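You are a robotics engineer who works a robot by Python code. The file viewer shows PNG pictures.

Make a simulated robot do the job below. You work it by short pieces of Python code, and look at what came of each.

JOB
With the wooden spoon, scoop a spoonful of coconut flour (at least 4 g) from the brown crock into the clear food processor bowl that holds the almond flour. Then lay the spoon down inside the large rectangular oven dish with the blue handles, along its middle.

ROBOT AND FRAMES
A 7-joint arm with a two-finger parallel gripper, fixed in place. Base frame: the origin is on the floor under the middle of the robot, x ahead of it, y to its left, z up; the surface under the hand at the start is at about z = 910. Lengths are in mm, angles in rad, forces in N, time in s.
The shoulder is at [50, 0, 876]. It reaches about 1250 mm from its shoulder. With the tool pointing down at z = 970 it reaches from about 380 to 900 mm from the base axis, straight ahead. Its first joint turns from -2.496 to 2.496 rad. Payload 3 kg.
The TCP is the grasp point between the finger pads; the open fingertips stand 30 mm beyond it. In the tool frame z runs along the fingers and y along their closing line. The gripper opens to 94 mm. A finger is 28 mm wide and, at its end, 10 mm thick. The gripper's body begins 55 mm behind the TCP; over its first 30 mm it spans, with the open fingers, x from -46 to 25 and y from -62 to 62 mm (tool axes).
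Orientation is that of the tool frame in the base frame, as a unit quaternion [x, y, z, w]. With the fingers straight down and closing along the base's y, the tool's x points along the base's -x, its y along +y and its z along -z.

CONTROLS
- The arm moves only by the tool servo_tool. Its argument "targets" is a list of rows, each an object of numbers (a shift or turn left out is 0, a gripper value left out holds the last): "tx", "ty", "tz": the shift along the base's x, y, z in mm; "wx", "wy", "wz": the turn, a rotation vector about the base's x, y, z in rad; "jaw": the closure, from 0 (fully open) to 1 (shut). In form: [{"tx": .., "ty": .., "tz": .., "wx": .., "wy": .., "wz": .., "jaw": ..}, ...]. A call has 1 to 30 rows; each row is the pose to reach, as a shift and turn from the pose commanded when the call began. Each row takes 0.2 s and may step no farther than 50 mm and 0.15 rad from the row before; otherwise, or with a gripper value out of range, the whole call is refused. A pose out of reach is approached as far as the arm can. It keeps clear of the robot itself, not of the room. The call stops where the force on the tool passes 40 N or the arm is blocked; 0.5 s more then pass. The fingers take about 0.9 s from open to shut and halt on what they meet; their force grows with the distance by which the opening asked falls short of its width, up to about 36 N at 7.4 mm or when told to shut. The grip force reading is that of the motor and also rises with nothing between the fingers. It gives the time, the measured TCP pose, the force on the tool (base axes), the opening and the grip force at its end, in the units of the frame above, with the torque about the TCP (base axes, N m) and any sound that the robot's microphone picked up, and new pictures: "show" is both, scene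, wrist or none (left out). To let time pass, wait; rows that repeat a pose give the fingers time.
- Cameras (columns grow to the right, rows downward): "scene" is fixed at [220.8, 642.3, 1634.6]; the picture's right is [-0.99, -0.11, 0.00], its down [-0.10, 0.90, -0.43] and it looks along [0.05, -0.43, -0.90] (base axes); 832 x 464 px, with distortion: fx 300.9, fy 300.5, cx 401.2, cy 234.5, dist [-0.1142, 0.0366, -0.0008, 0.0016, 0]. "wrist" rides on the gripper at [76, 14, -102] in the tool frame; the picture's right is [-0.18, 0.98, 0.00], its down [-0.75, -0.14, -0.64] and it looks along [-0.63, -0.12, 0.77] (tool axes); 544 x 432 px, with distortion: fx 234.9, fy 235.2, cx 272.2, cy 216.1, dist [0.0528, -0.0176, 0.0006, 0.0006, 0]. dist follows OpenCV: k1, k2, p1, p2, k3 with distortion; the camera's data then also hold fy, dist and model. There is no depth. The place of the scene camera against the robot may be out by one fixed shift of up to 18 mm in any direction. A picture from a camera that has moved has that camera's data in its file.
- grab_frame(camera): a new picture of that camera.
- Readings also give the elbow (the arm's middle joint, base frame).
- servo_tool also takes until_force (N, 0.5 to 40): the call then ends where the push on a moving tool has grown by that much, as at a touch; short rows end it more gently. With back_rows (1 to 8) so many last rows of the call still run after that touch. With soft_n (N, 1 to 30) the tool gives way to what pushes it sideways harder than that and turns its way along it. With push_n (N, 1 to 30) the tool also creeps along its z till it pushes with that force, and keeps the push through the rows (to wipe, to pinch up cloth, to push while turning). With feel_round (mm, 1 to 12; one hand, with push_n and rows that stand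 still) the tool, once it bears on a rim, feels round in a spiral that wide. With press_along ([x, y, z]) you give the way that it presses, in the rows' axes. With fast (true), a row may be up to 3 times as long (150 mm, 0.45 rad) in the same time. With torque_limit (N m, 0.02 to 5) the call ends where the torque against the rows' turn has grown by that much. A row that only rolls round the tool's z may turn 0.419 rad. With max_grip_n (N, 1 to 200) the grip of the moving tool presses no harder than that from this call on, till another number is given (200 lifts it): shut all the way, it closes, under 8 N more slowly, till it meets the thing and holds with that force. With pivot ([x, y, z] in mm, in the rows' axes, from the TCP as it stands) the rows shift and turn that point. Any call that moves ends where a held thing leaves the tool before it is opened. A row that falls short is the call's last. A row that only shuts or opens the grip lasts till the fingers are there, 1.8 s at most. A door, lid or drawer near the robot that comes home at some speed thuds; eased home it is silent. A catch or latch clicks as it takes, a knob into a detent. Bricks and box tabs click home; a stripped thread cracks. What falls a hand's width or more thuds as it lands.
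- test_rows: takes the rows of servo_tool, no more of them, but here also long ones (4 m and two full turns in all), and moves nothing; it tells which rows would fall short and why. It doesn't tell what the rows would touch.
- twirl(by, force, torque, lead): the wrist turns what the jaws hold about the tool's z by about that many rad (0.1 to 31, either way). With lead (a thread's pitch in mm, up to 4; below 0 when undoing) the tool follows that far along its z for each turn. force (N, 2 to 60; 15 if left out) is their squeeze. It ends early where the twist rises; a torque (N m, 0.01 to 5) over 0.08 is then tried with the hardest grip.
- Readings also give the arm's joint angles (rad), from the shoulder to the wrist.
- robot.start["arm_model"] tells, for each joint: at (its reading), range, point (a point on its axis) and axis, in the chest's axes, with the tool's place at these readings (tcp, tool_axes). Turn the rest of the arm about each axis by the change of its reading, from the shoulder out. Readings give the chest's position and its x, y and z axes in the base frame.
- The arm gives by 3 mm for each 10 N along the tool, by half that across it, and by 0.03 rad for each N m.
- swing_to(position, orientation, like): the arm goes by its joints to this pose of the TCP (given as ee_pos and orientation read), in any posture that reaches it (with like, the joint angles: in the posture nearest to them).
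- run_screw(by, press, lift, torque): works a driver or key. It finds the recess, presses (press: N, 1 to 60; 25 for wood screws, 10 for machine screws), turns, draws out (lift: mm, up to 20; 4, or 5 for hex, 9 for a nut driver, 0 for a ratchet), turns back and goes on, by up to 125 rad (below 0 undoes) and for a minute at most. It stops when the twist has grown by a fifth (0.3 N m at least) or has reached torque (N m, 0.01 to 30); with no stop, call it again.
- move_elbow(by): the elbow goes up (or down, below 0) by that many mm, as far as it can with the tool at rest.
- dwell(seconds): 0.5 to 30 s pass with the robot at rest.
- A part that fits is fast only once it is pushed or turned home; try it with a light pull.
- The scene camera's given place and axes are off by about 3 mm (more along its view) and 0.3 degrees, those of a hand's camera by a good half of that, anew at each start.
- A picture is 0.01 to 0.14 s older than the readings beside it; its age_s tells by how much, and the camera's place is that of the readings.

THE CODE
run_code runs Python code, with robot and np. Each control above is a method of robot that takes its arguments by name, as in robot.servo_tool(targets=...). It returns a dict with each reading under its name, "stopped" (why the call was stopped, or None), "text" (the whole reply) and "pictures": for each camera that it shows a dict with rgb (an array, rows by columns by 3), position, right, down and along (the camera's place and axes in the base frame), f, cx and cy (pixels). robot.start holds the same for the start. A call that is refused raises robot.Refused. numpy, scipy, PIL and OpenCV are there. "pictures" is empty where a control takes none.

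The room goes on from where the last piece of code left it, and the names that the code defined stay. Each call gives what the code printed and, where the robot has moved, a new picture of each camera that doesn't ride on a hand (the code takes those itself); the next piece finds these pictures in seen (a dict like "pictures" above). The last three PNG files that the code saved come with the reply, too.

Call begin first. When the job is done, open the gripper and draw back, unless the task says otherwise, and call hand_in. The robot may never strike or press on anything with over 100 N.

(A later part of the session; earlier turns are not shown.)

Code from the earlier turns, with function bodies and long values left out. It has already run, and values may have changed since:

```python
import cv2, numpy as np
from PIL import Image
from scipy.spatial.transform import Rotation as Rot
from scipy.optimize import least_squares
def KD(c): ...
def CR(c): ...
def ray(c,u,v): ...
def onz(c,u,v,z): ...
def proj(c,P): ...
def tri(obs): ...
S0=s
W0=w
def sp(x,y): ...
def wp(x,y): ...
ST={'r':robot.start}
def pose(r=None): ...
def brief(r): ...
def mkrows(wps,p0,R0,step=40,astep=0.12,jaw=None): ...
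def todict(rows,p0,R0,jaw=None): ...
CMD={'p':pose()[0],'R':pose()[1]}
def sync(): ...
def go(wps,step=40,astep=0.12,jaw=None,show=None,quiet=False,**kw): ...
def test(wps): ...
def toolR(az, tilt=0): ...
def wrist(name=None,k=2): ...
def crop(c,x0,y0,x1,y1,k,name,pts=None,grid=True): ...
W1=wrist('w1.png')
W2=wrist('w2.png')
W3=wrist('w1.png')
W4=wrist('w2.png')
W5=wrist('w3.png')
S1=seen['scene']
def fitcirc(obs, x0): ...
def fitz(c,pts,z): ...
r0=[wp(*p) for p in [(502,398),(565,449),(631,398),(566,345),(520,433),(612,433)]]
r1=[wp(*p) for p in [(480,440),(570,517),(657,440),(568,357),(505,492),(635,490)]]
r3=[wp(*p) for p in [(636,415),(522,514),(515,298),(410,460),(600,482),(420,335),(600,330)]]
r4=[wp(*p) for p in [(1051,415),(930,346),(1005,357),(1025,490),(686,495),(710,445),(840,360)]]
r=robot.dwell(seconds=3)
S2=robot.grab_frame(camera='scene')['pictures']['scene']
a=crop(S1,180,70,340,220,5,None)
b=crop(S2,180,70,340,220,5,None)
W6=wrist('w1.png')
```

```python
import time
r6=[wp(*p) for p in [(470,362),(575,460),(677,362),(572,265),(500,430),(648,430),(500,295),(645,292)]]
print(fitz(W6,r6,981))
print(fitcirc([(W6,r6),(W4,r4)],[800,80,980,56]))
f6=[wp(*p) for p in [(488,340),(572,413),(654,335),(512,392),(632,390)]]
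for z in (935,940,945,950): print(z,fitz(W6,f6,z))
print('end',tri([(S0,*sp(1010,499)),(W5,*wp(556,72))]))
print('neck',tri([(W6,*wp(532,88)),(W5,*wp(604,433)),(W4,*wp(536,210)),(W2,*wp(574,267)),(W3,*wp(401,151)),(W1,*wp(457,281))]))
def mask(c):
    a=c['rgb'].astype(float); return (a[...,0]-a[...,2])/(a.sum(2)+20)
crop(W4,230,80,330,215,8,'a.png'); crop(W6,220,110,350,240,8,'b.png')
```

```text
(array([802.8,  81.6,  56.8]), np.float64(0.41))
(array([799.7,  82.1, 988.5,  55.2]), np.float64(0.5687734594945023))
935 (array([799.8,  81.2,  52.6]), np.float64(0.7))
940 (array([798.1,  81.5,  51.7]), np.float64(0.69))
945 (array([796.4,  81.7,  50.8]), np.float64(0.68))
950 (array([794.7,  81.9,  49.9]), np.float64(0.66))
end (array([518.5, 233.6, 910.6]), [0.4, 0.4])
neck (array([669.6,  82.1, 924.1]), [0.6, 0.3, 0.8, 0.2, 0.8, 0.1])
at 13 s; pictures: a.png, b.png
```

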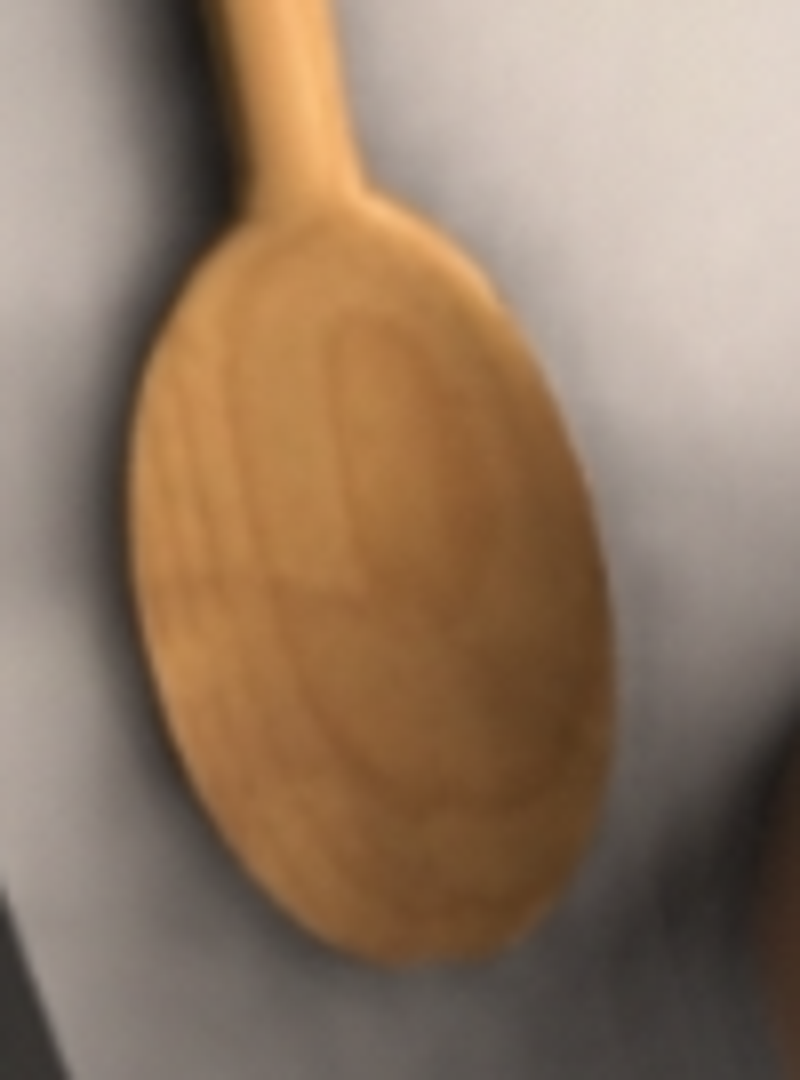

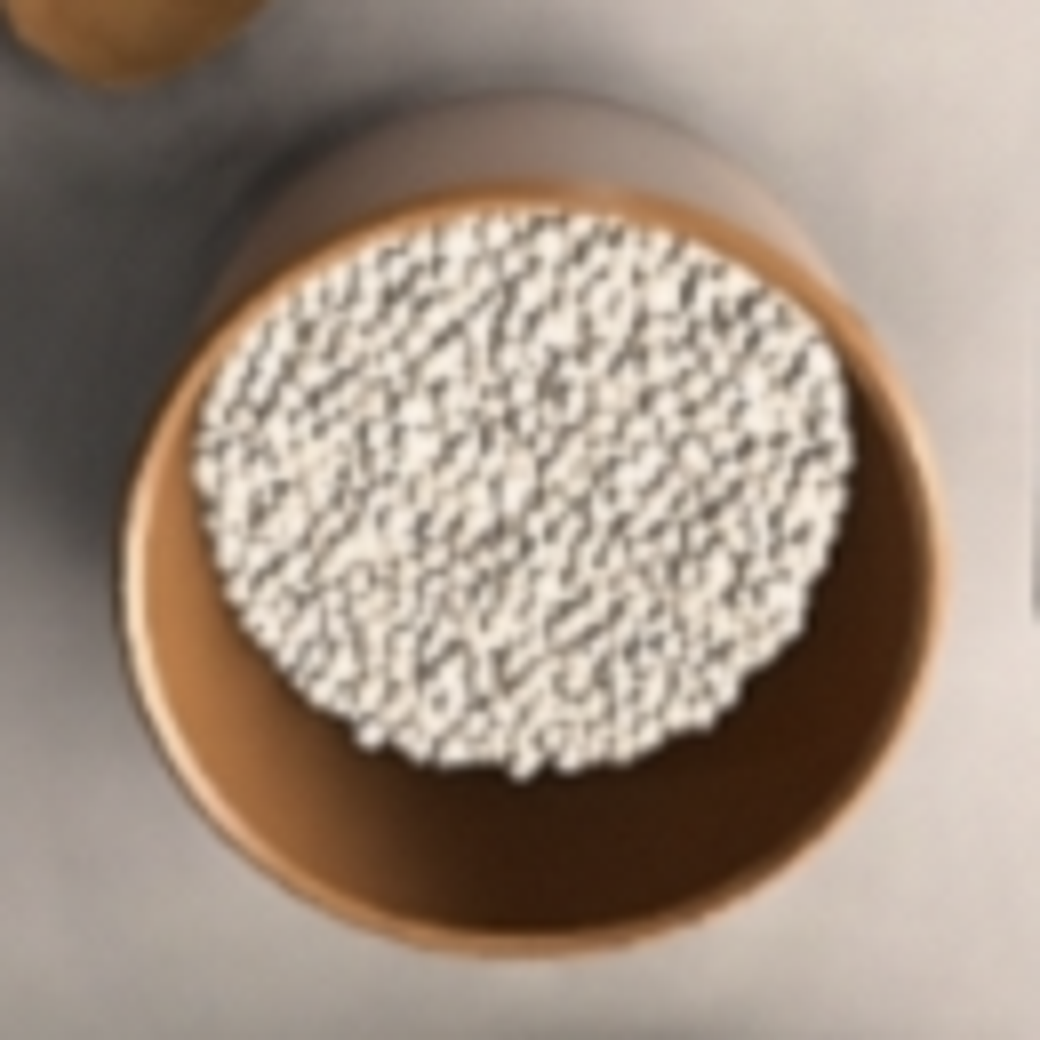

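```python
go([((790,130,1110),toolR(-60,0)),((800,170,1090),toolR(-90,0))])
W7=wrist('w1.png')
go([((780,200,1180),toolR(-90,0)),((600,400,1180),toolR(-90,0))])
W8=wrist('w2.png')
go([((540,400,1180),toolR(0,0))])
W9=wrist('w3.png')
```

```text
t 16.2 pos [797.7, 169.6, 1089.1] q [0.707, 0.707, 0.001, 0.0] F [0.4, 0.6, 0.2] T [0.0, 0.04, -0.04] w 94.1 gf 0.1 stop None
    ['joint angles: [-0.417, 0.321, 0.119, 0.086, -0.14, 0.607, 1.756]', "joints allow a turn about the tool's z of: [1.396, -4.887]"]
    err [-2.3 -0.4 -0.9] [ 0.1 -0.1 -0. ]
t 17.2 pos [784.0, 192.5, 1159.2] q [0.706, 0.708, 0.001, 0.003] F [-0.8, -1.1, -0.1] T [0.02, 0.03, 0.0] w 94.1 gf 0.1 stop None
    ['joint angles: [-0.262, 0.328, 0.003, 0.024, -0.007, 0.684, 1.824]', 'out of reach, approached as far as the arm can: row 3 (row 3: joint 6 at its end (1 is at the shoulder); short by 22.0 mm and 0.0 rad)', "joints allow a turn about the tool's z of: [1.047, -4.712]"]
    err [ 184.  -207.5  -20.8] [-0.2 -0.3  0.2]
t 20.4 pos [722.1, 193.9, 1159.8] q [-0.004, 1.0, 0.001, 0.001] F [0.9, 0.3, -0.3] T [0.0, 0.03, 0.03] w 94.1 gf 0.1 stop None
    ['joint angles: [-0.164, 0.243, -0.068, 0.154, 0.105, 0.597, 0.274]', "joints allow a turn about the tool's z of: [2.618, -3.491]"]
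    err [ 182.1 -206.1  -20.2] [ 0.1 -0.1  0.5]
at 20 s; pictures: scene, w1.png, w2.png, w3.png
```

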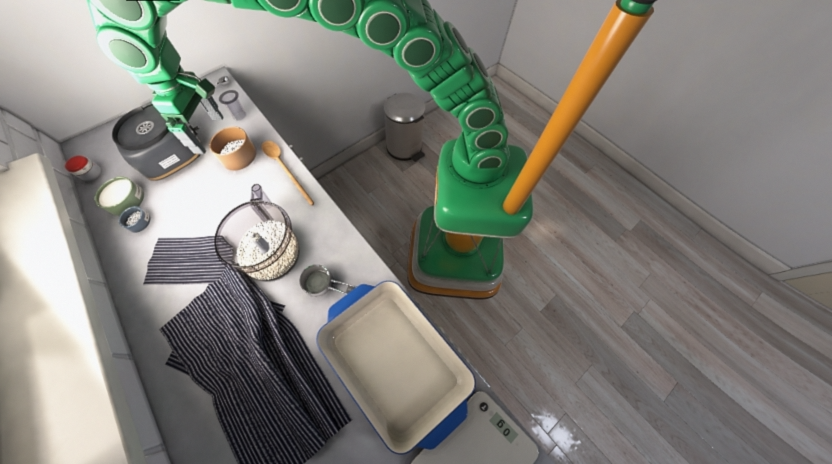

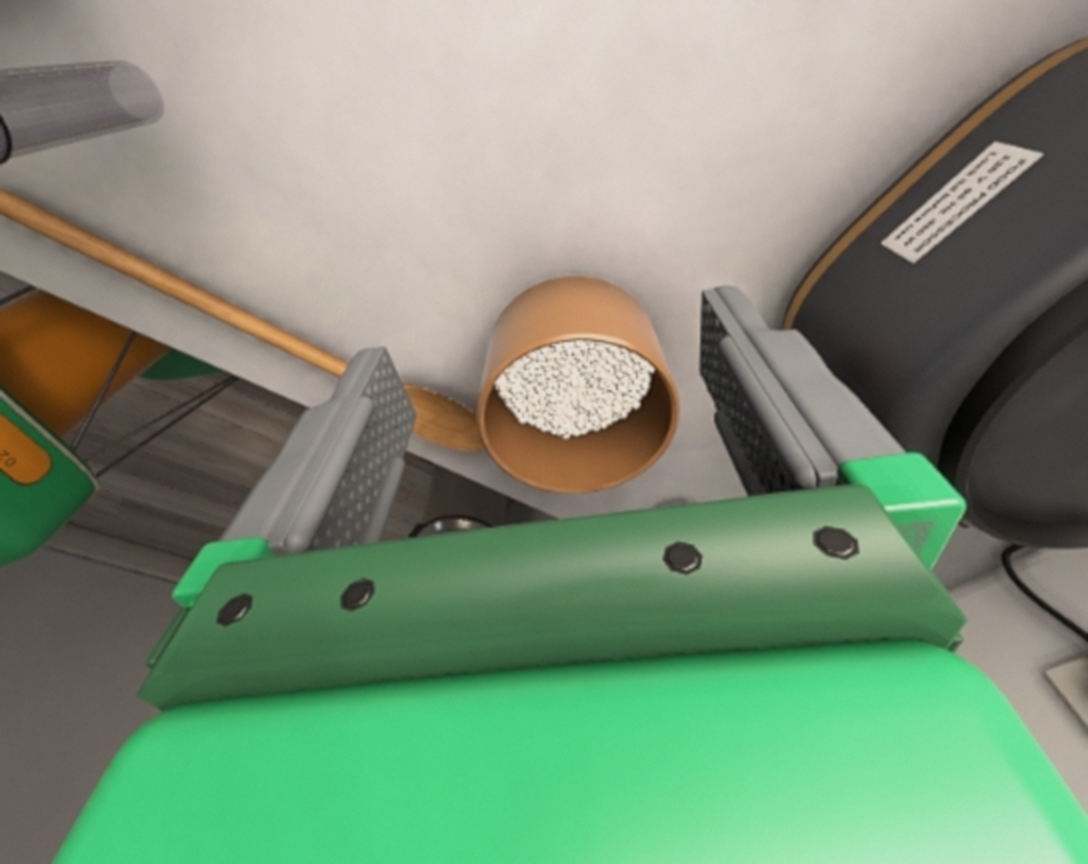

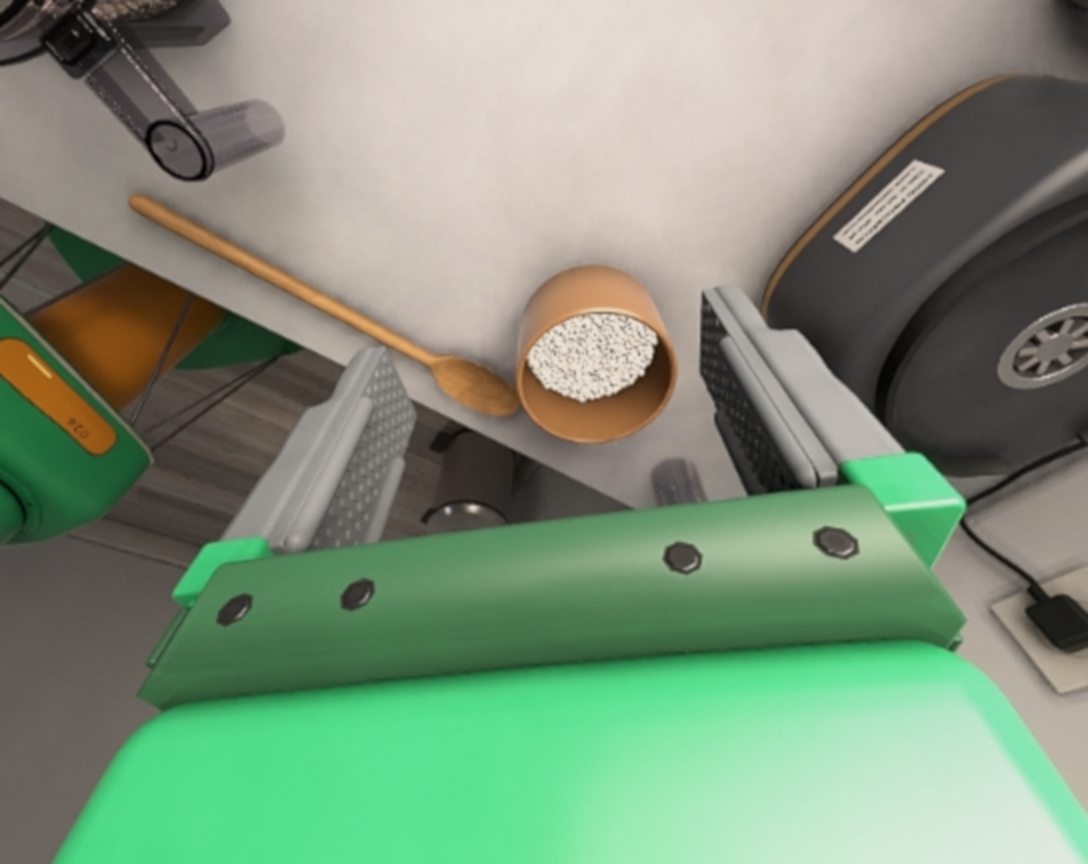

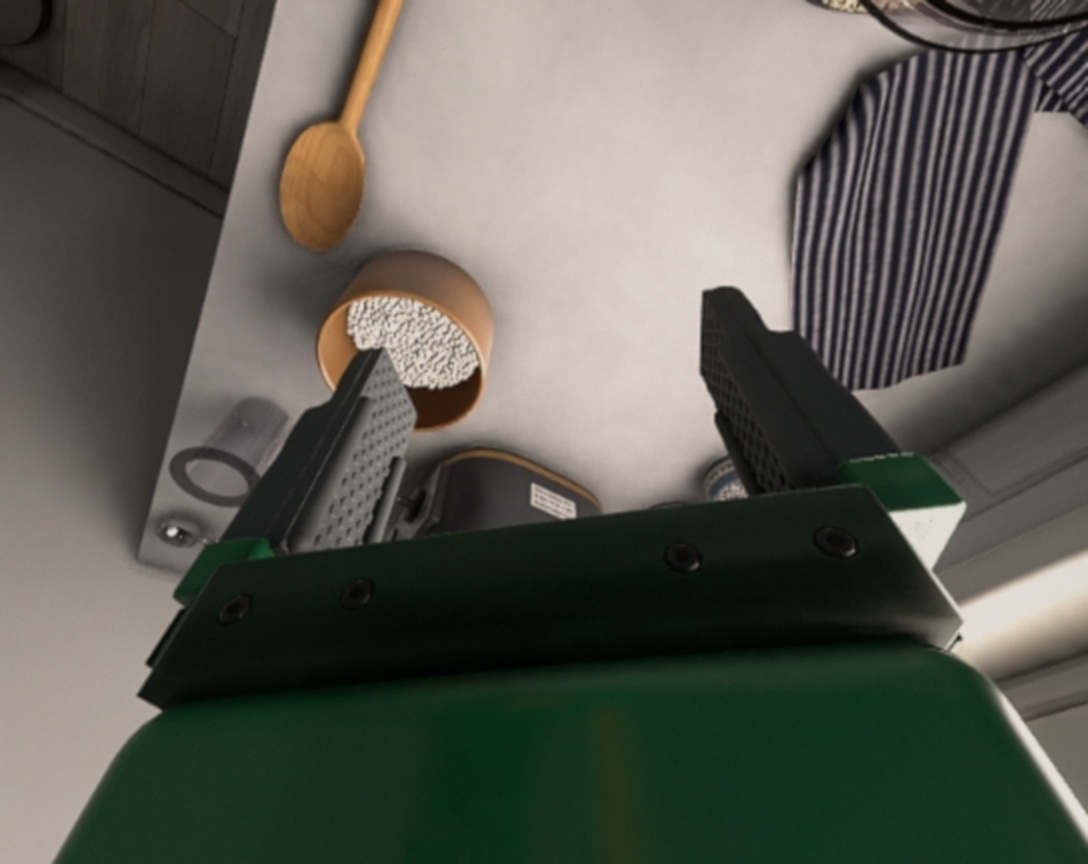

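```python
class Halt(Exception): pass
def go(wps,step=40,astep=0.12,jaw=None,show=None,quiet=False,ok=False,**kw):
    rows=mkrows(wps,CMD['p'],CMD['R'],step,astep)
    while rows:
        ch,rows=rows[:30],rows[30:]
        a=dict(targets=todict(ch,CMD['p'],CMD['R'],jaw),**kw)
        if show and not rows:a['show']=show
        r=robot.servo_tool(**a);ST['r']=r
        p,R=pose()
        if r['stopped'] or 'out of reach' in r['text'] or np.linalg.norm(p-ch[-1][0])>8:
            sync();brief(r)
            if ok: return r
            raise Halt('stopped')
        CMD['p'],CMD['R']=ch[-1]
    if not quiet:
        brief(r); print('    err',p-CMD['p'],np.degrees((R*CMD['R'].inv()).as_rotvec()))
    return r
sync()
AM=robot.start['arm_model'];CH=np.array([0.6,-0.7,961.2])
LO=np.array(AM['range'])[:,0];HI=np.array(AM['range'])[:,1]
def fk(q):
    p=np.array(AM['tcp'],float);R=Rot.from_matrix(np.array(AM['tool_axes']).T)
    for i in range(6,-1,-1):
        Q=Rot.from_rotvec(np.array(AM['axis'][i])*(q[i]-AM['at'][i]));c=np.array(AM['point'][i])
        p=c+Q.apply(p-c);R=Q*R
    return p+CH,R
for q,p in [([-0.417, 0.321, 0.119, 0.086, -0.14, 0.607, 1.756],[797.7,169.6,1089.1]),([-0.087, 0.201, -0.003, 0.339, 0.003, 0.394, 0.874],[689.9,58.2,999.8]),([-0.265, 0.091, -0.082, 0.407, 0.162, 0.414, 1.042],[548.9, 179.6, 1089.4])]:
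    print(fk(q)[0]-p,fk(q)[1].as_quat().round(3).tolist())
go([((560,390,1180),toolR(0,0))])
W10=wrist('w1.png')
go([((530,450,1180),toolR(-45,0))])
W11=wrist('w2.png')
go([((240,610,1160),toolR(-45,0)),((210,650,1130),toolR(-45,0))])
W12=wrist('w3.png')
```

```text
[-24.3   7.9 -62.5] [0.707, 0.707, -0.001, -0.0]
[-61.2  -6.   22. ] [0.382, 0.924, -0.001, 0.001]
[-52.1 -13.2  40.1] [0.383, 0.924, -0.002, 0.001]
t 22.3 pos [560.6, 387.7, 1179.1] q [0.003, 1.0, -0.001, -0.001] F [-0.5, 0.0, -0.4] T [0.01, 0.03, -0.02] w 94.1 gf 0.1 stop None
    ['joint angles: [-0.377, 0.18, -0.169, 0.209, 0.291, 0.579, 0.611]', "joints allow a turn about the tool's z of: [2.269, -3.665]"]
    err [ 0.6 -2.3 -0.9] [-0.1  0.1 -0.3]
t 24.1 pos [531.1, 448.5, 1179.0] q [0.388, 0.922, -0.001, -0.001] F [0.0, 0.7, -0.5] T [-0.06, 0.02, 0.03] w 94.1 gf 0.0 stop None
    ['joint angles: [-0.398, 0.194, -0.209, 0.18, 0.358, 0.595, 1.513]', "joints allow a turn about the tool's z of: [1.396, -4.538]"]
    err [ 1.1 -1.5 -1. ] [-0.1  0.1 -0.6]
t 26.9 pos [210.5, 648.1, 1130.1] q [0.387, 0.922, -0.002, -0.001] F [0.6, -0.5, 0.1] T [0.02, 0.01, -0.01] w 94.1 gf 0.2 stop None
    ['joint angles: [-0.716, 0.19, -0.368, 0.166, 0.614, 0.578, 2.079]', "joints allow a turn about the tool's z of: [0.873, -5.411]"]
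    err [ 0.5 -1.9  0.1] [-0.2  0.2 -0.5]
at 27 s; pictures: scene, w1.png, w2.png, w3.png
```

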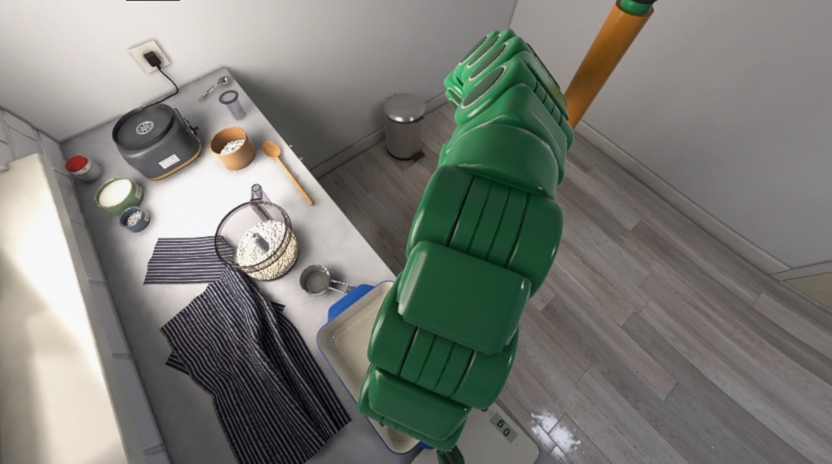

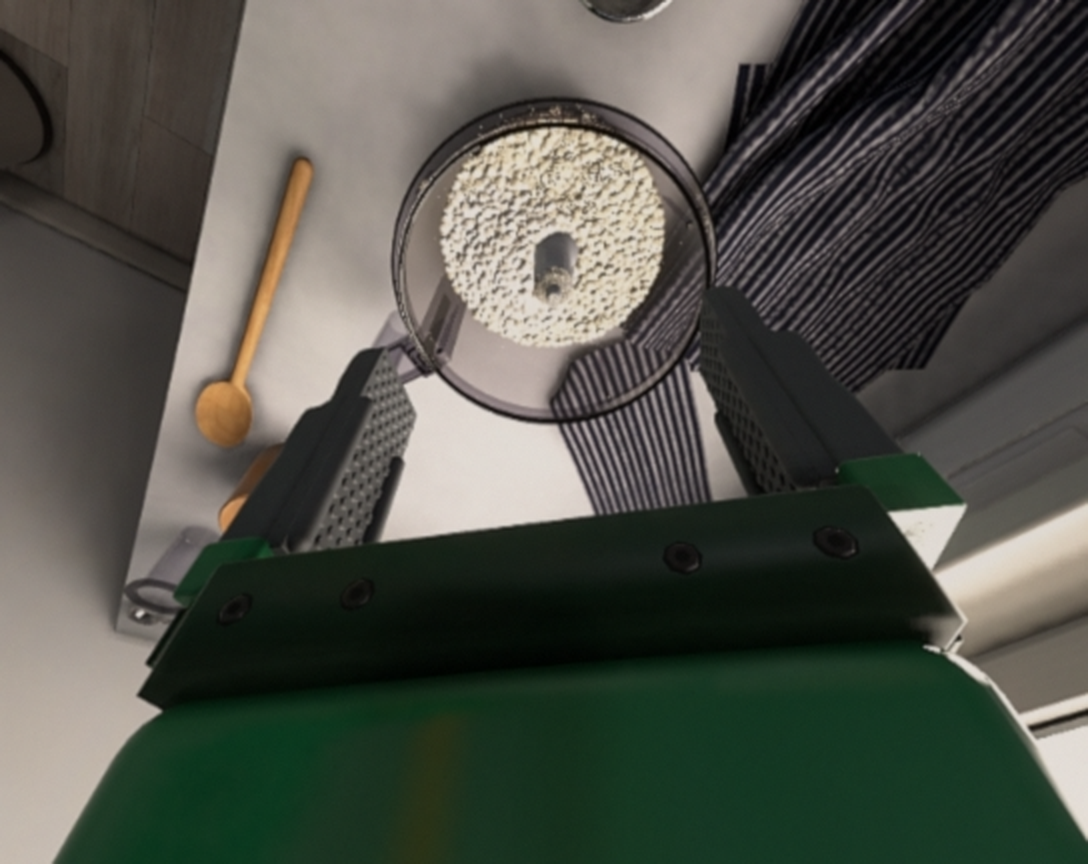

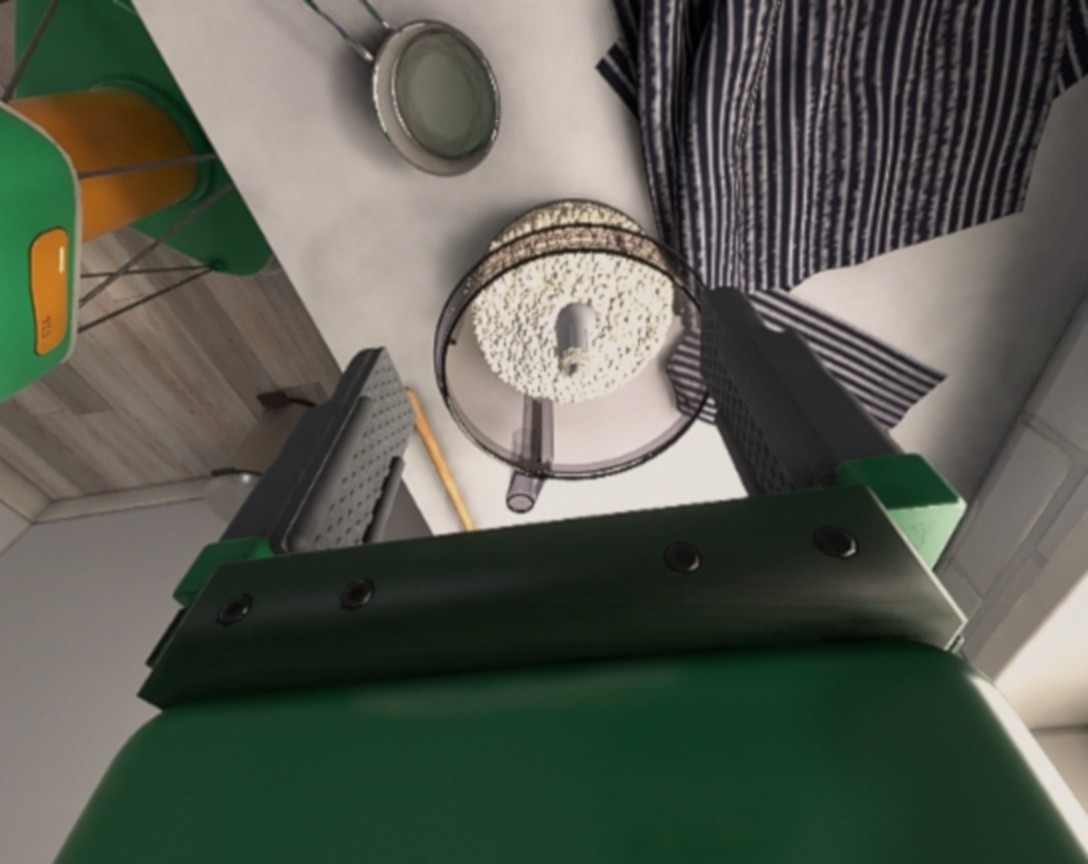

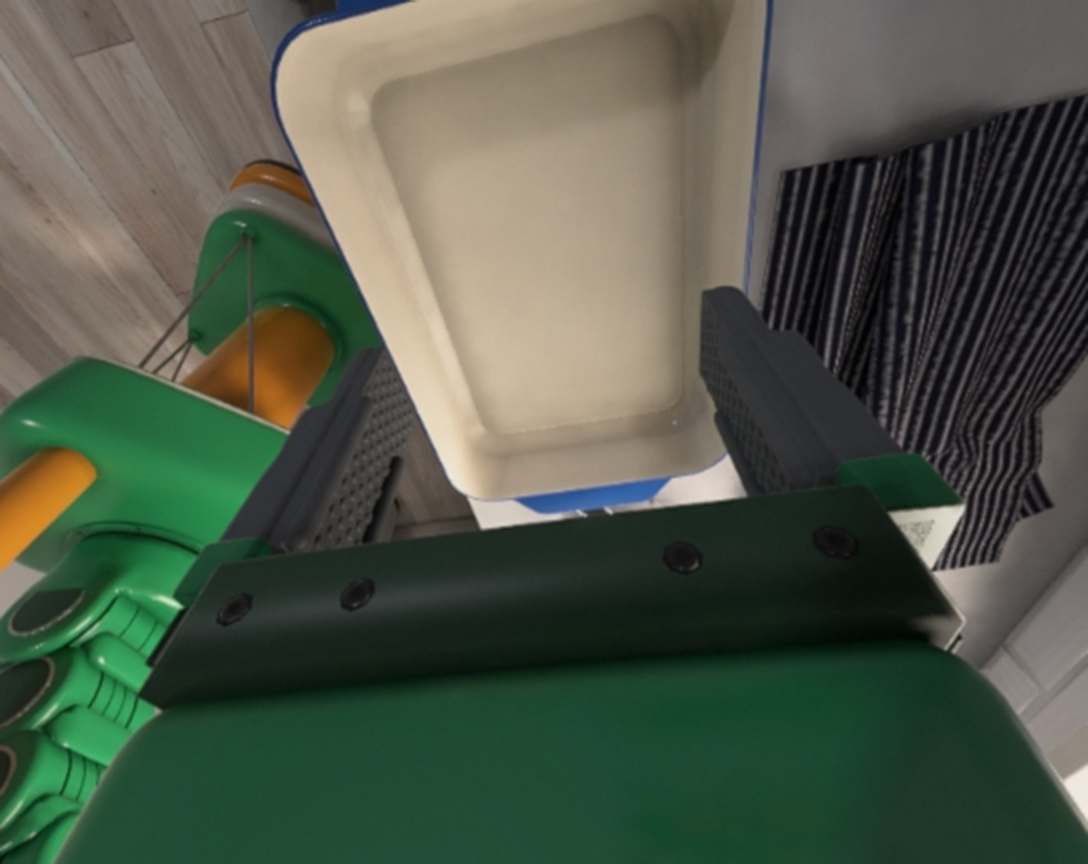

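```python
go([((170,690,1130),toolR(-45,0))])
W13=wrist('w1.png')
def dp(x,y): return (270+(x+.5)/4-.5,230+(y+.5)/4-.5)
dS=[dp(*p) for p in [(187,440),(250,560),(350,700),(450,845),(525,895),(600,855),(700,765),(790,675),(820,610),(780,520),(680,400),(560,260),(480,203),(420,226),(330,290),(235,367)]]
dW=[wp(*p) for p in [(272,85),(300,28),(400,3),(295,155),(340,255),(385,350),(425,435),(475,500),(560,491),(660,479),(724,455),(752,280),(762,140),(772,10)]]
def rr(P,x):
    c,s_=np.cos(x[2]),np.sin(x[2]);d=P[:,:2]-x[:2];u=d@[c,s_];v=d@[-s_,c]
    q=np.abs(np.c_[u,v])-[x[3]/2-x[5],x[4]/2-x[5]]
    return np.linalg.norm(np.maximum(q,0),axis=1)+np.minimum(q.max(1),0)-x[5]
def f(x):
    P=np.array([onz(S0,u,v,x[6]) for u,v in dS]+[onz(W12,u,v,x[6]) for u,v in dW]);return rr(P,x)
o=least_squares(f,[238,617,-0.785,300,220,25,965]);print(o.x,np.degrees(o.x[2]),o.fun);DISH=o.x
fS=[dp(*p) for p in [(262,450),(400,325),(478,275),(620,440),(748,605),(640,710),(530,805),(380,620)]]
fW=[wp(*p) for p in [(372,103),(500,52),(650,13),(680,100),(682,300),(672,410),(580,424),(487,432),(430,270)]]
for c,pts in((S0,fS),(W12,fW)):
    P=np.array([onz(c,u,v,915) for u,v in pts]);d=P[:,:2]-DISH[:2];cc,ss=np.cos(DISH[2]),np.sin(DISH[2]);print(np.c_[d@[cc,ss],d@[-ss,cc]].T)
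b10=[wp(*p) for p in [(401,275),(555,421),(712,270),(555,121),(445,160),(670,160),(440,372),(670,375)]]
b11=[wp(*p) for p in [(442,375),(575,478),(575,249),(480,285),(670,275),(480,450),(680,440)]]
print('bowl',fitcirc([(W10,b10),(W11,b11)],[590,390,1050,85]))
print('hub',tri([(W10,*wp(552,295)),(W11,*wp(571,370))]))
r7=[wp(*p) for p in [(477,415),(578,492),(680,405),(578,333),(505,470),(650,466)]]
r8=[wp(*p) for p in [(516,380),(595,442),(677,368),(595,306),(540,425),(655,420)]]
print('crock',fitcirc([(W6,r6),(W4,r4),(W7,r7),(W8,r8)],[800,80,980,56]))
f7=[wp(*p) for p in [(497,388),(520,418),(568,438),(620,420),(654,375)]]
f8=[wp(*p) for p in [(528,358),(545,388),(585,402),(635,385),(657,345)]]
print('flour',fitcirc([(W6,f6),(W7,f7),(W8,f8)],[800,80,940,50]))
print('end',tri([(W8,*wp(130,201)),(W5,*wp(556,72)),(W10,*wp(305,157))]))
```

```text
t 27.8 pos [172.2, 688.8, 1129.6] q [0.387, 0.922, 0.0, 0.0] F [-0.2, -0.1, -0.4] T [0.0, 0.05, 0.03] w 94.1 gf 0.0 stop None
    ['joint angles: [-0.744, 0.241, -0.372, 0.094, 0.557, 0.614, 2.253]', "joints allow a turn about the tool's z of: [0.698, -5.411]"]
    err [ 2.2 -1.2 -0.4] [ 0.   0.  -0.5]
[240.5 615.1  -0.8 297.  218.3  38.7 978.3] -44.5984142508874 [ 0.3  1.8  0.8  2.   3.8  4.   5.2  4.   1.9  2.7  3.9  3.7 -0.2 -2.1  0.2 -1.7 -4.3 -6.9 -9.  -3.8 -2.  -1.3 -0.6  3.8 -0.1  1.6 -1.6 -1.  -2.2
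 -2.8]
[[ 115.   122.8  117.2  -10.3 -122.8 -124.6 -122.8   -0.4]
 [  81.2  -24.9  -79.9  -82.7  -78.5    2.2   77.    82.7]]
[[-109.9 -116.9 -116.   -77.7   38.6  136.   135.7  128.5  -17.3]
 [ -81.6   -7.2   69.5   83.7   83.8   74.3   -3.9  -85.5  -83.5]]
bowl (array([ 592.1,  388. , 1044.8,   81.4]), np.float64(1.1896522643553102))
hub (array([ 593.3,  385.4, 1025.5]), [1.5, 1.5])
crock (array([800.1,  82. , 988.3,  55.4]), np.float64(0.754205067171848))
flour (array([800.2,  81. , 939.4,  50.7]), np.float64(1.0640276674663016))
end (array([517.2, 233.1, 920.4]), [1.2, 1.5, 1.1])
at 28 s; pictures: scene, w1.png
```

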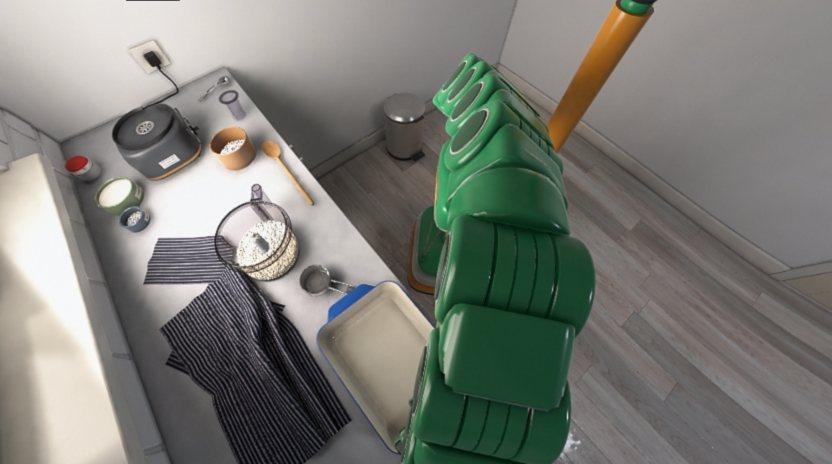

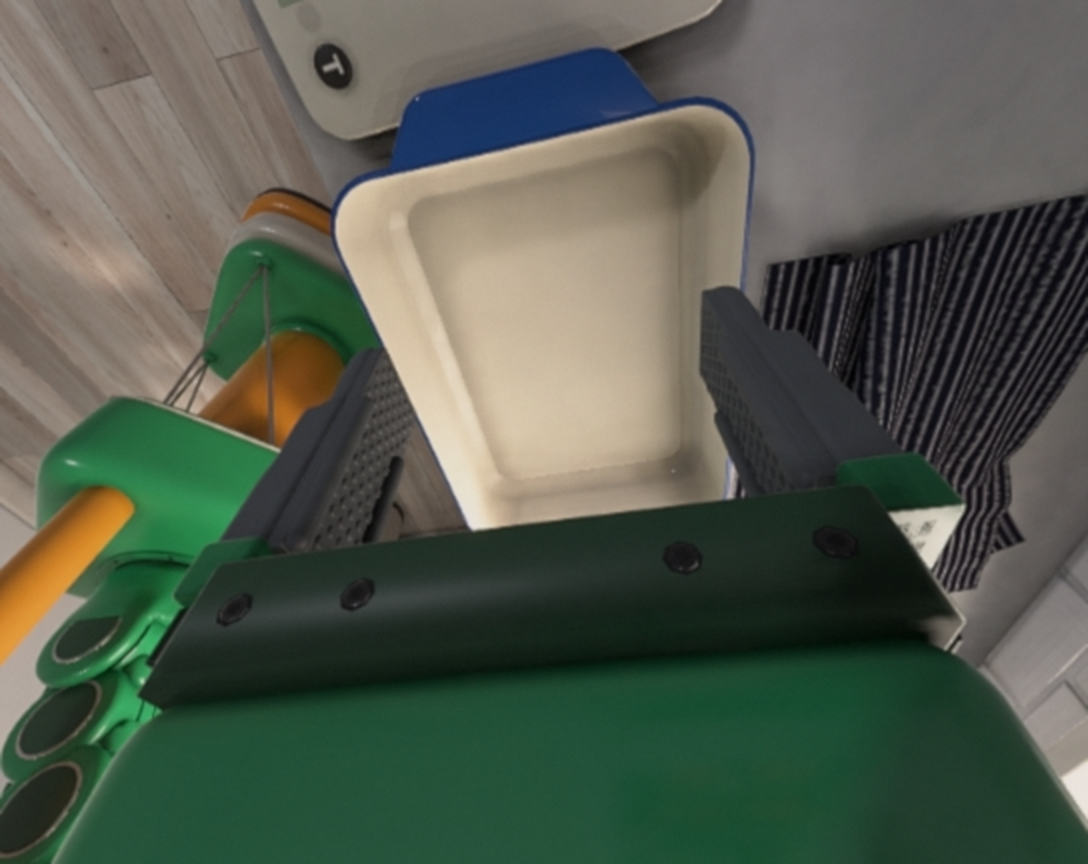

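```python
go([((220,600,1170),toolR(45,0))],astep=0.14)
W14=wrist('w1.png')
go([((290,565,1130),toolR(-45,0))],astep=0.14)
W15=wrist('w2.png')
```

```text
t 30.7 pos [220.5, 598.6, 1169.8] q [-0.38, 0.925, -0.003, 0.001] F [-0.5, 0.2, 0.7] T [0.02, -0.01, 0.0] w 94.1 gf 0.0 stop None
    ['joint angles: [-0.469, 0.113, -0.456, 0.164, 0.876, 0.609, 0.393]', "joints allow a turn about the tool's z of: [2.618, -3.665]"]
    err [ 0.5 -1.4 -0.2] [-0.3 -0.2 -0.3]
t 33.4 pos [290.1, 563.8, 1130.0] q [0.388, 0.922, 0.0, -0.001] F [0.0, 0.1, 0.0] T [0.01, 0.02, 0.0] w 94.1 gf 0.0 stop None
    ['joint angles: [-0.468, 0.105, -0.449, 0.234, 0.848, 0.56, 1.754]', "joints allow a turn about the tool's z of: [1.222, -4.712]"]
    err [ 0.1 -1.2  0. ] [ 0.   0.1 -0.6]
at 33 s; pictures: scene, w1.png, w2.png
```

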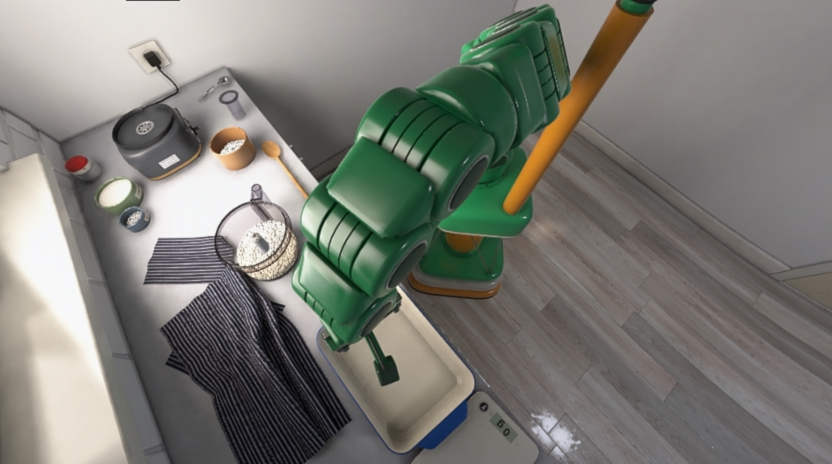

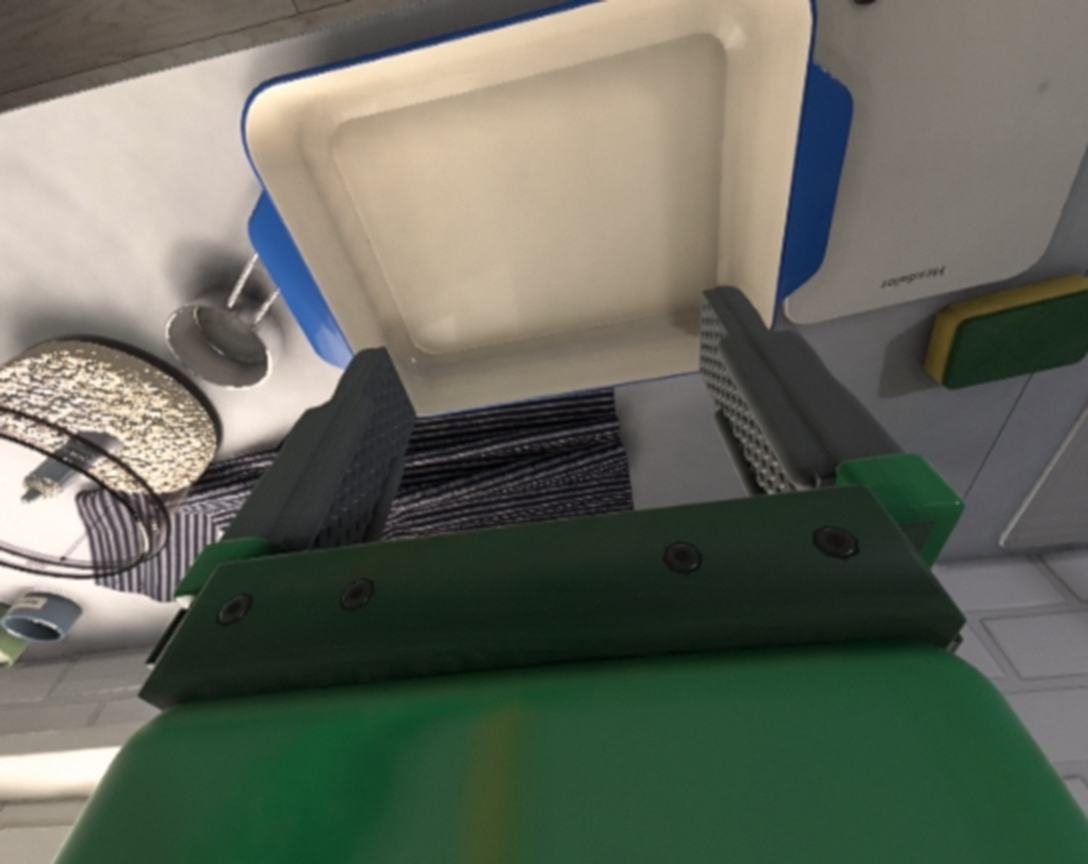

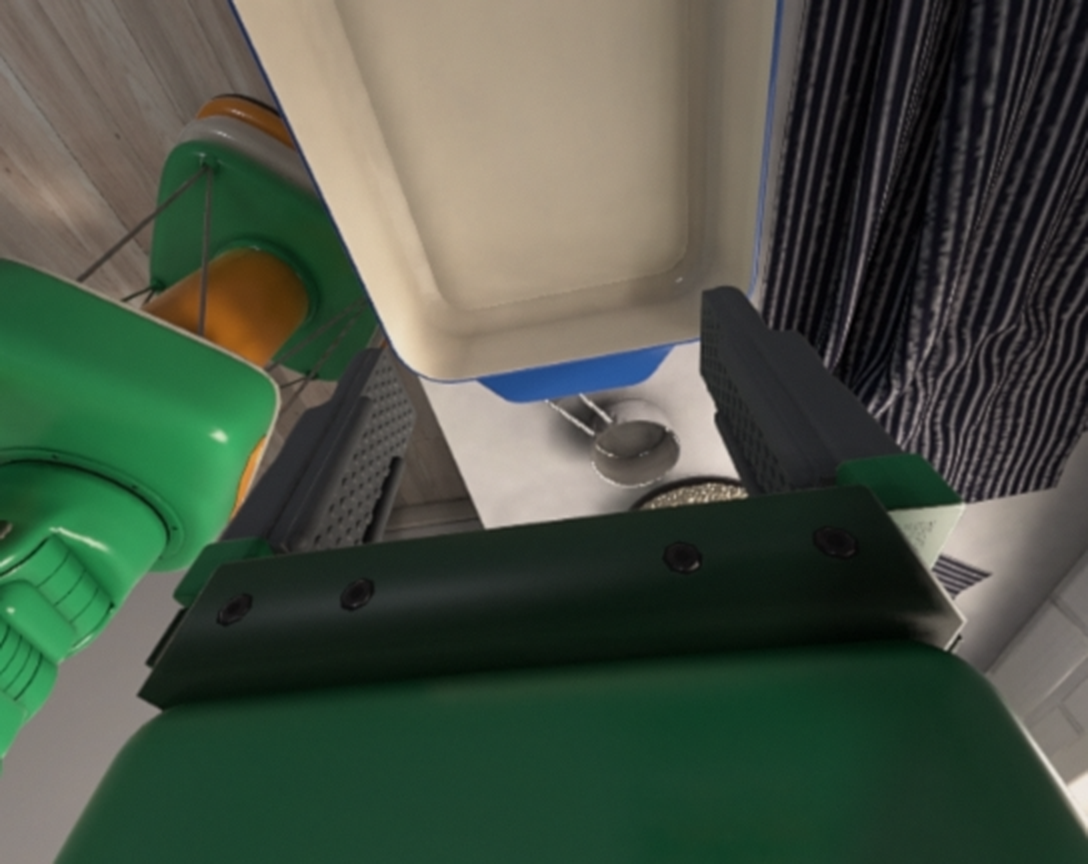

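```python
d12=[wp(*p) for p in [(277,85),(303,31),(400,6),(299,155),(343,255),(387,350),(427,435),(475,498),(560,490),(660,478),(722,455),(746,280),(756,140),(766,10)]]
d13=[wp(*p) for p in [(336,222),(355,186),(450,161),(560,133),(660,110),(705,105),(740,128),(748,165),(740,280),(352,280),(380,345),(440,465),(470,522)]]
d14=[wp(*p) for p in [(246,125),(265,92),(400,58),(580,7),(811,20),(795,170),(775,310),(690,373),(560,393),(430,414),(270,200),(320,295),(350,347)]]
d15=[wp(*p) for p in [(235,5),(300,155),(380,320),(420,375),(480,378),(580,361),(690,340),(752,280),(764,150),(777,10)]]
obs=[(W12,d12),(W13,d13),(W14,d14),(W15,d15)]
def f(x): return rr(np.array([onz(c,u,v,x[6]) for c,pts in obs for u,v in pts]),x)
o=least_squares(f,[238,617,-0.785,300,220,25,965]);print(o.x,np.degrees(o.x[2]),o.fun);DISH=o.x
f13=[wp(*p) for p in [(408,220),(520,180),(650,149),(680,200),(680,440),(600,467),(510,479),(450,340)]]
f14=[wp(*p) for p in [(334,140),(350,121),(520,79),(700,33),(726,55),(718,250),(600,327),(440,352),(380,255)]]
f15=[wp(*p) for p in [(345,30),(400,190),(455,308),(560,293),(675,265),(688,220),(688,20)]]
obs=[(W12,fW),(W13,f13),(W14,f14),(W15,f15)]
o=least_squares(f,[238,617,-0.785,250,170,15,915]);print(o.x,np.degrees(o.x[2]),o.fun);DF=o.x
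# spoon outline by masks
def spoonmask(c):
    a=c['rgb'].astype(float);return ((a[...,0]-a[...,2])/(a.sum(2)+10))
for c,n in((W4,'W4'),(W6,'W6'),(W2,'W2'),(W5,'W5'),(W8,'W8'),(W9,'W9')):
    pass
def ortho(c,o,az,z,L=(-20,320),Wd=(-40,40),k=4):
    h=np.array([np.cos(np.radians(az)),np.sin(np.radians(az)),0]);l=np.array([-h[1],h[0],0])
    a,b=np.meshgrid(np.arange(L[0],L[1],1/k),np.arange(Wd[1],Wd[0],-1/k))
    P=np.array([o[0],o[1],z])+a[...,None]*h+b[...,None]*l
    uv=proj(c,P.reshape(-1,3)).reshape(*a.shape,2).astype(np.float32)
    im=cv2.remap(c['rgb'],uv[...,0],uv[...,1],cv2.INTER_CUBIC)
    for x in range(0,L[1],50): cv2.line(im,(int((x-L[0])*k),0),(int((x-L[0])*k),im.shape[0]),(0,0,255),1)
    cv2.line(im,(0,Wd[1]*k),(im.shape[1],Wd[1]*k),(0,0,255),1)
    return im
Image.fromarray(np.vstack([ortho(c,(517.5,233.5),-45,922,k=3,Wd=(-32,32)) for c in (W4,W6,W2,W5,W8,W9,W10)])).save('a.png')
```

```text
[244.6 610.4  -0.8 292.3 211.9  33.  974.9] -44.71726652872151 [-0.2  0.1 -1.1 -1.1  0.8  1.8  2.2  1.3 -1.5  0.  -1.6  0.7 -0.2 -0.5 -0.5  0.7  0.7  1.4  0.8  0.8  1.1  0.1  0.3 -0.4  1.6  0.1 -2.4 -0.7 -1.2
 -2.1 -1.2 -2.  -0.4 -1.1  0.8 -0.1  0.   0.6  1.4  0.  -0.8  1.6  0.7  1.  -0.1  0.3 -0.8 -0.5 -0.3 -0.2]
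[244.6 611.1  -0.8 243.5 165.2  14.4 923.1] -45.22921346778271 [-0.1  0.9  0.8 -1.4 -0.   2.4  1.7  2.3 -1.4 -0.1  0.1  1.   1.   0.2 -1.8 -1.1 -0.4 -1.3 -0.9  0.1  0.5 -2.1 -0.6  0.8 -1.  -1.6  0.3  1.6  0.
  1.1 -1.   0.4 -0.4]
at 33 s; pictures: a.png
```

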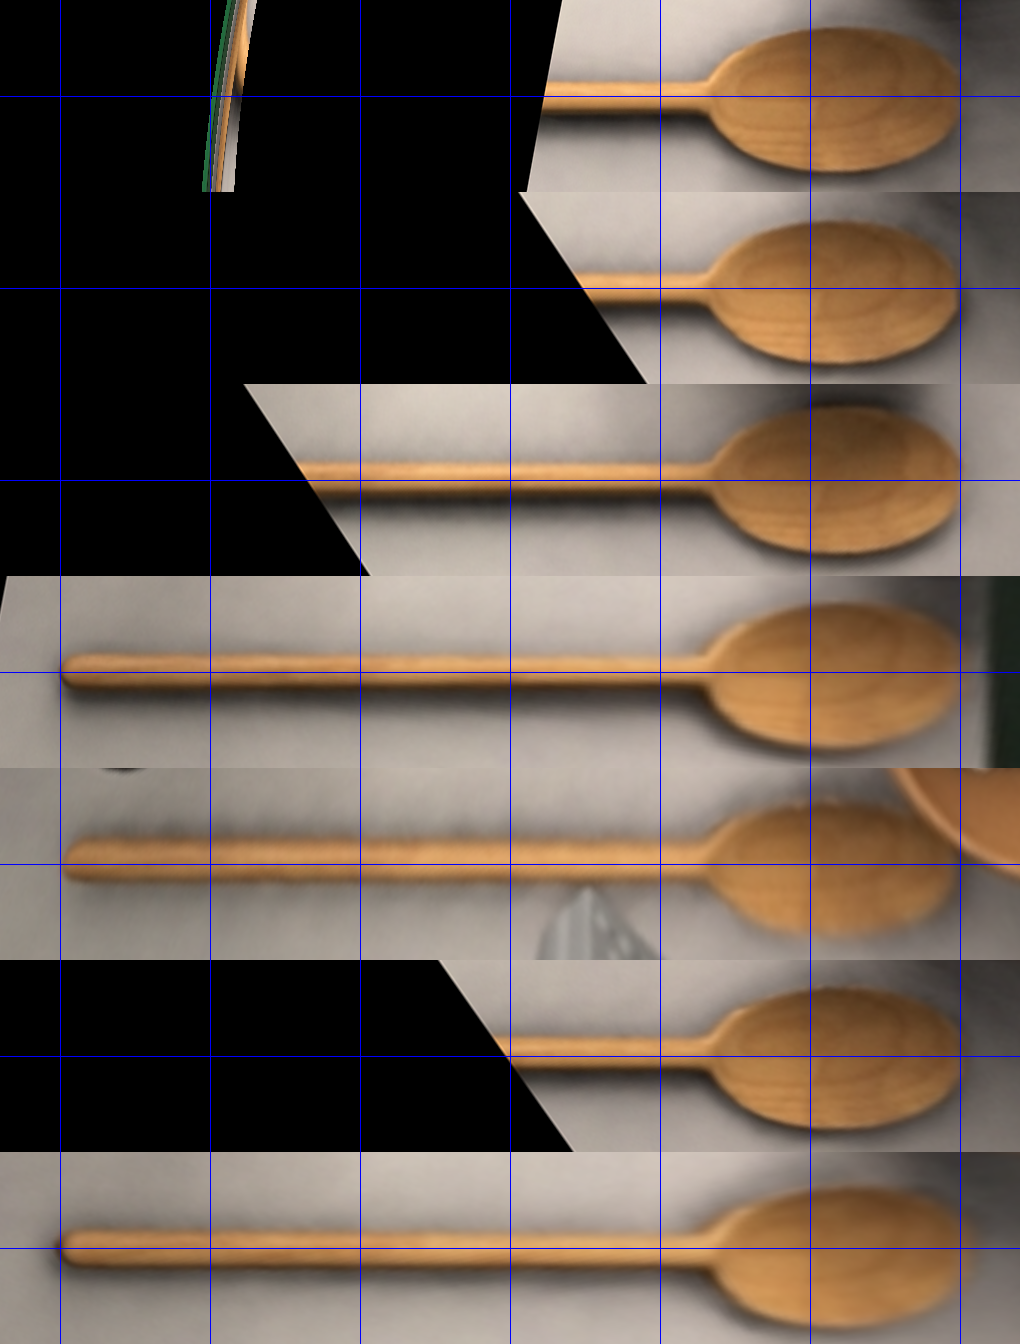

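```python
go([((380,420,1180),toolR(-45,0)),((560,190,1160),toolR(-45,0)),((613,138,1060),toolR(-45,0))])
W16=wrist('w1.png')
CC=np.array([800.1,81.8,0])
def spR(az,th,roll=0): return Rot.from_euler('z',az,degrees=True)*Rot.from_euler('y',th,degrees=True)*Rot.from_euler('x',roll,degrees=True)
G={'p':np.array([-165,0,18.]),'R':toolR(0,0)}   # tool pose in the spoon frame (origin tip, x to tip, z up)
def tcp(tip,az,th,roll=0):
    R=spR(az,th,roll);return np.array(tip,float)+R.apply(G['p']),R*G['R']
def hv(az): return np.array([np.cos(np.radians(az)),np.sin(np.radians(az)),0])
def cp(az,x,z,y=0): return CC+hv(az)*x+hv(az+90)*y+[0,0,z]
for az in (-70,-90,-110,90):
    print('AZ',az)
    test([tcp(cp(az,0,1060),az,0),tcp(cp(az,0,1010),az,30),tcp(cp(az,-10,1000),az,60),tcp(cp(az,-10,920),az,65),tcp(cp(az,48,920),az,38),tcp(cp(az,48,990),az,5),tcp(cp(az,48,1070),az,0)])
```

```text
t 37.4 pos [614.1, 136.0, 1059.6] q [0.387, 0.922, 0.0, -0.002] F [0.3, 0.0, 0.0] T [0.03, 0.0, -0.04] w 94.1 gf 0.0 stop None
    ['joint angles: [-0.009, 0.129, -0.208, 0.368, 0.405, 0.426, 0.845]', "joints allow a turn about the tool's z of: [2.269, -4.363]"]
    err [ 1.1 -2.  -0.4] [ 0.1  0.2 -0.5]
AZ -70
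every row is in reach
AZ -90
every row is in reach
AZ -110
would fall short: row 1, 2, 7 (row 1: joint 6 at its end (1 is at the shoulder); short by 31.0 mm and 0.122 rad; no clear posture reaches the last pose from here; it does with the tool turned by [0.244, -0.087, 0.0] rad about the base axes)
AZ 90
every row is in reach
at 37 s; pictures: scene, w1.png
```

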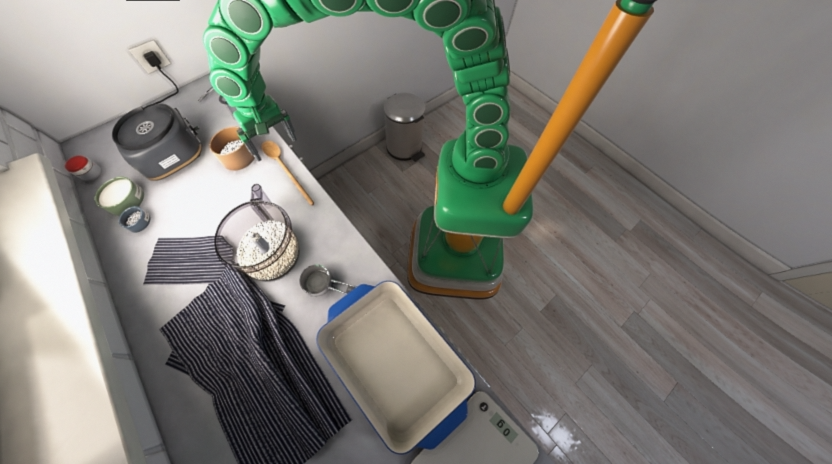

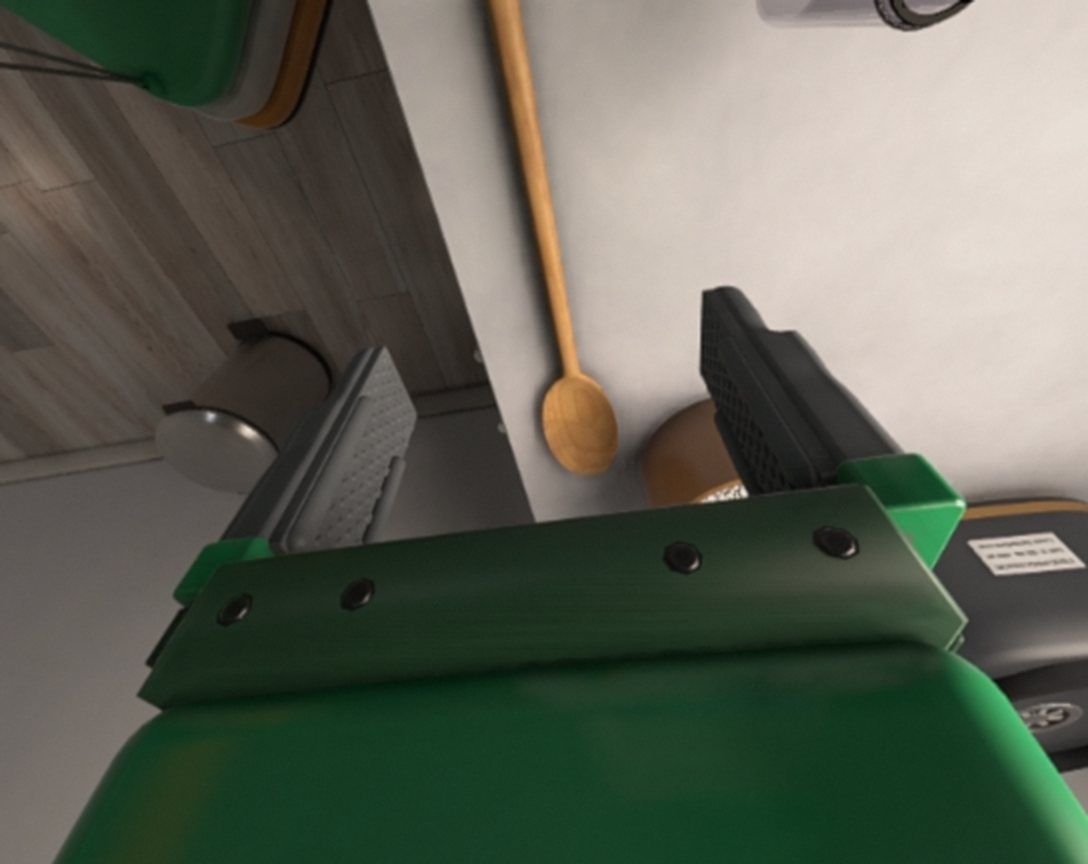

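```python
go([((612.3,139.3,975),toolR(-44.6,0))],jaw=0.6,step=20)
W17=wrist('w1.png')
p,R=pose()
for uv in [(265,20),(270,100)]: pass
Image.fromarray(np.vstack([ortho(c,(517.5,233.5),-45,z,k=3,Wd=(-32,32)) for z in (916,920,924) for c in (W16,W17)])).save('a.png')
```

```text
t 38.9 pos [613.2, 137.6, 973.2] q [0.383, 0.924, 0.0, -0.003] F [-0.3, 0.7, 0.4] T [0.0, 0.0, -0.04] w 37.1 gf 0.1 stop None
    ['joint angles: [-0.056, 0.155, -0.202, 0.408, 0.422, 0.351, 0.81]', "joints allow a turn about the tool's z of: [2.443, -4.363]"]
    err [ 0.9 -1.7 -1.8] [ 0.1  0.3 -0.4]
at 39 s; pictures: scene, w1.png, a.png
```

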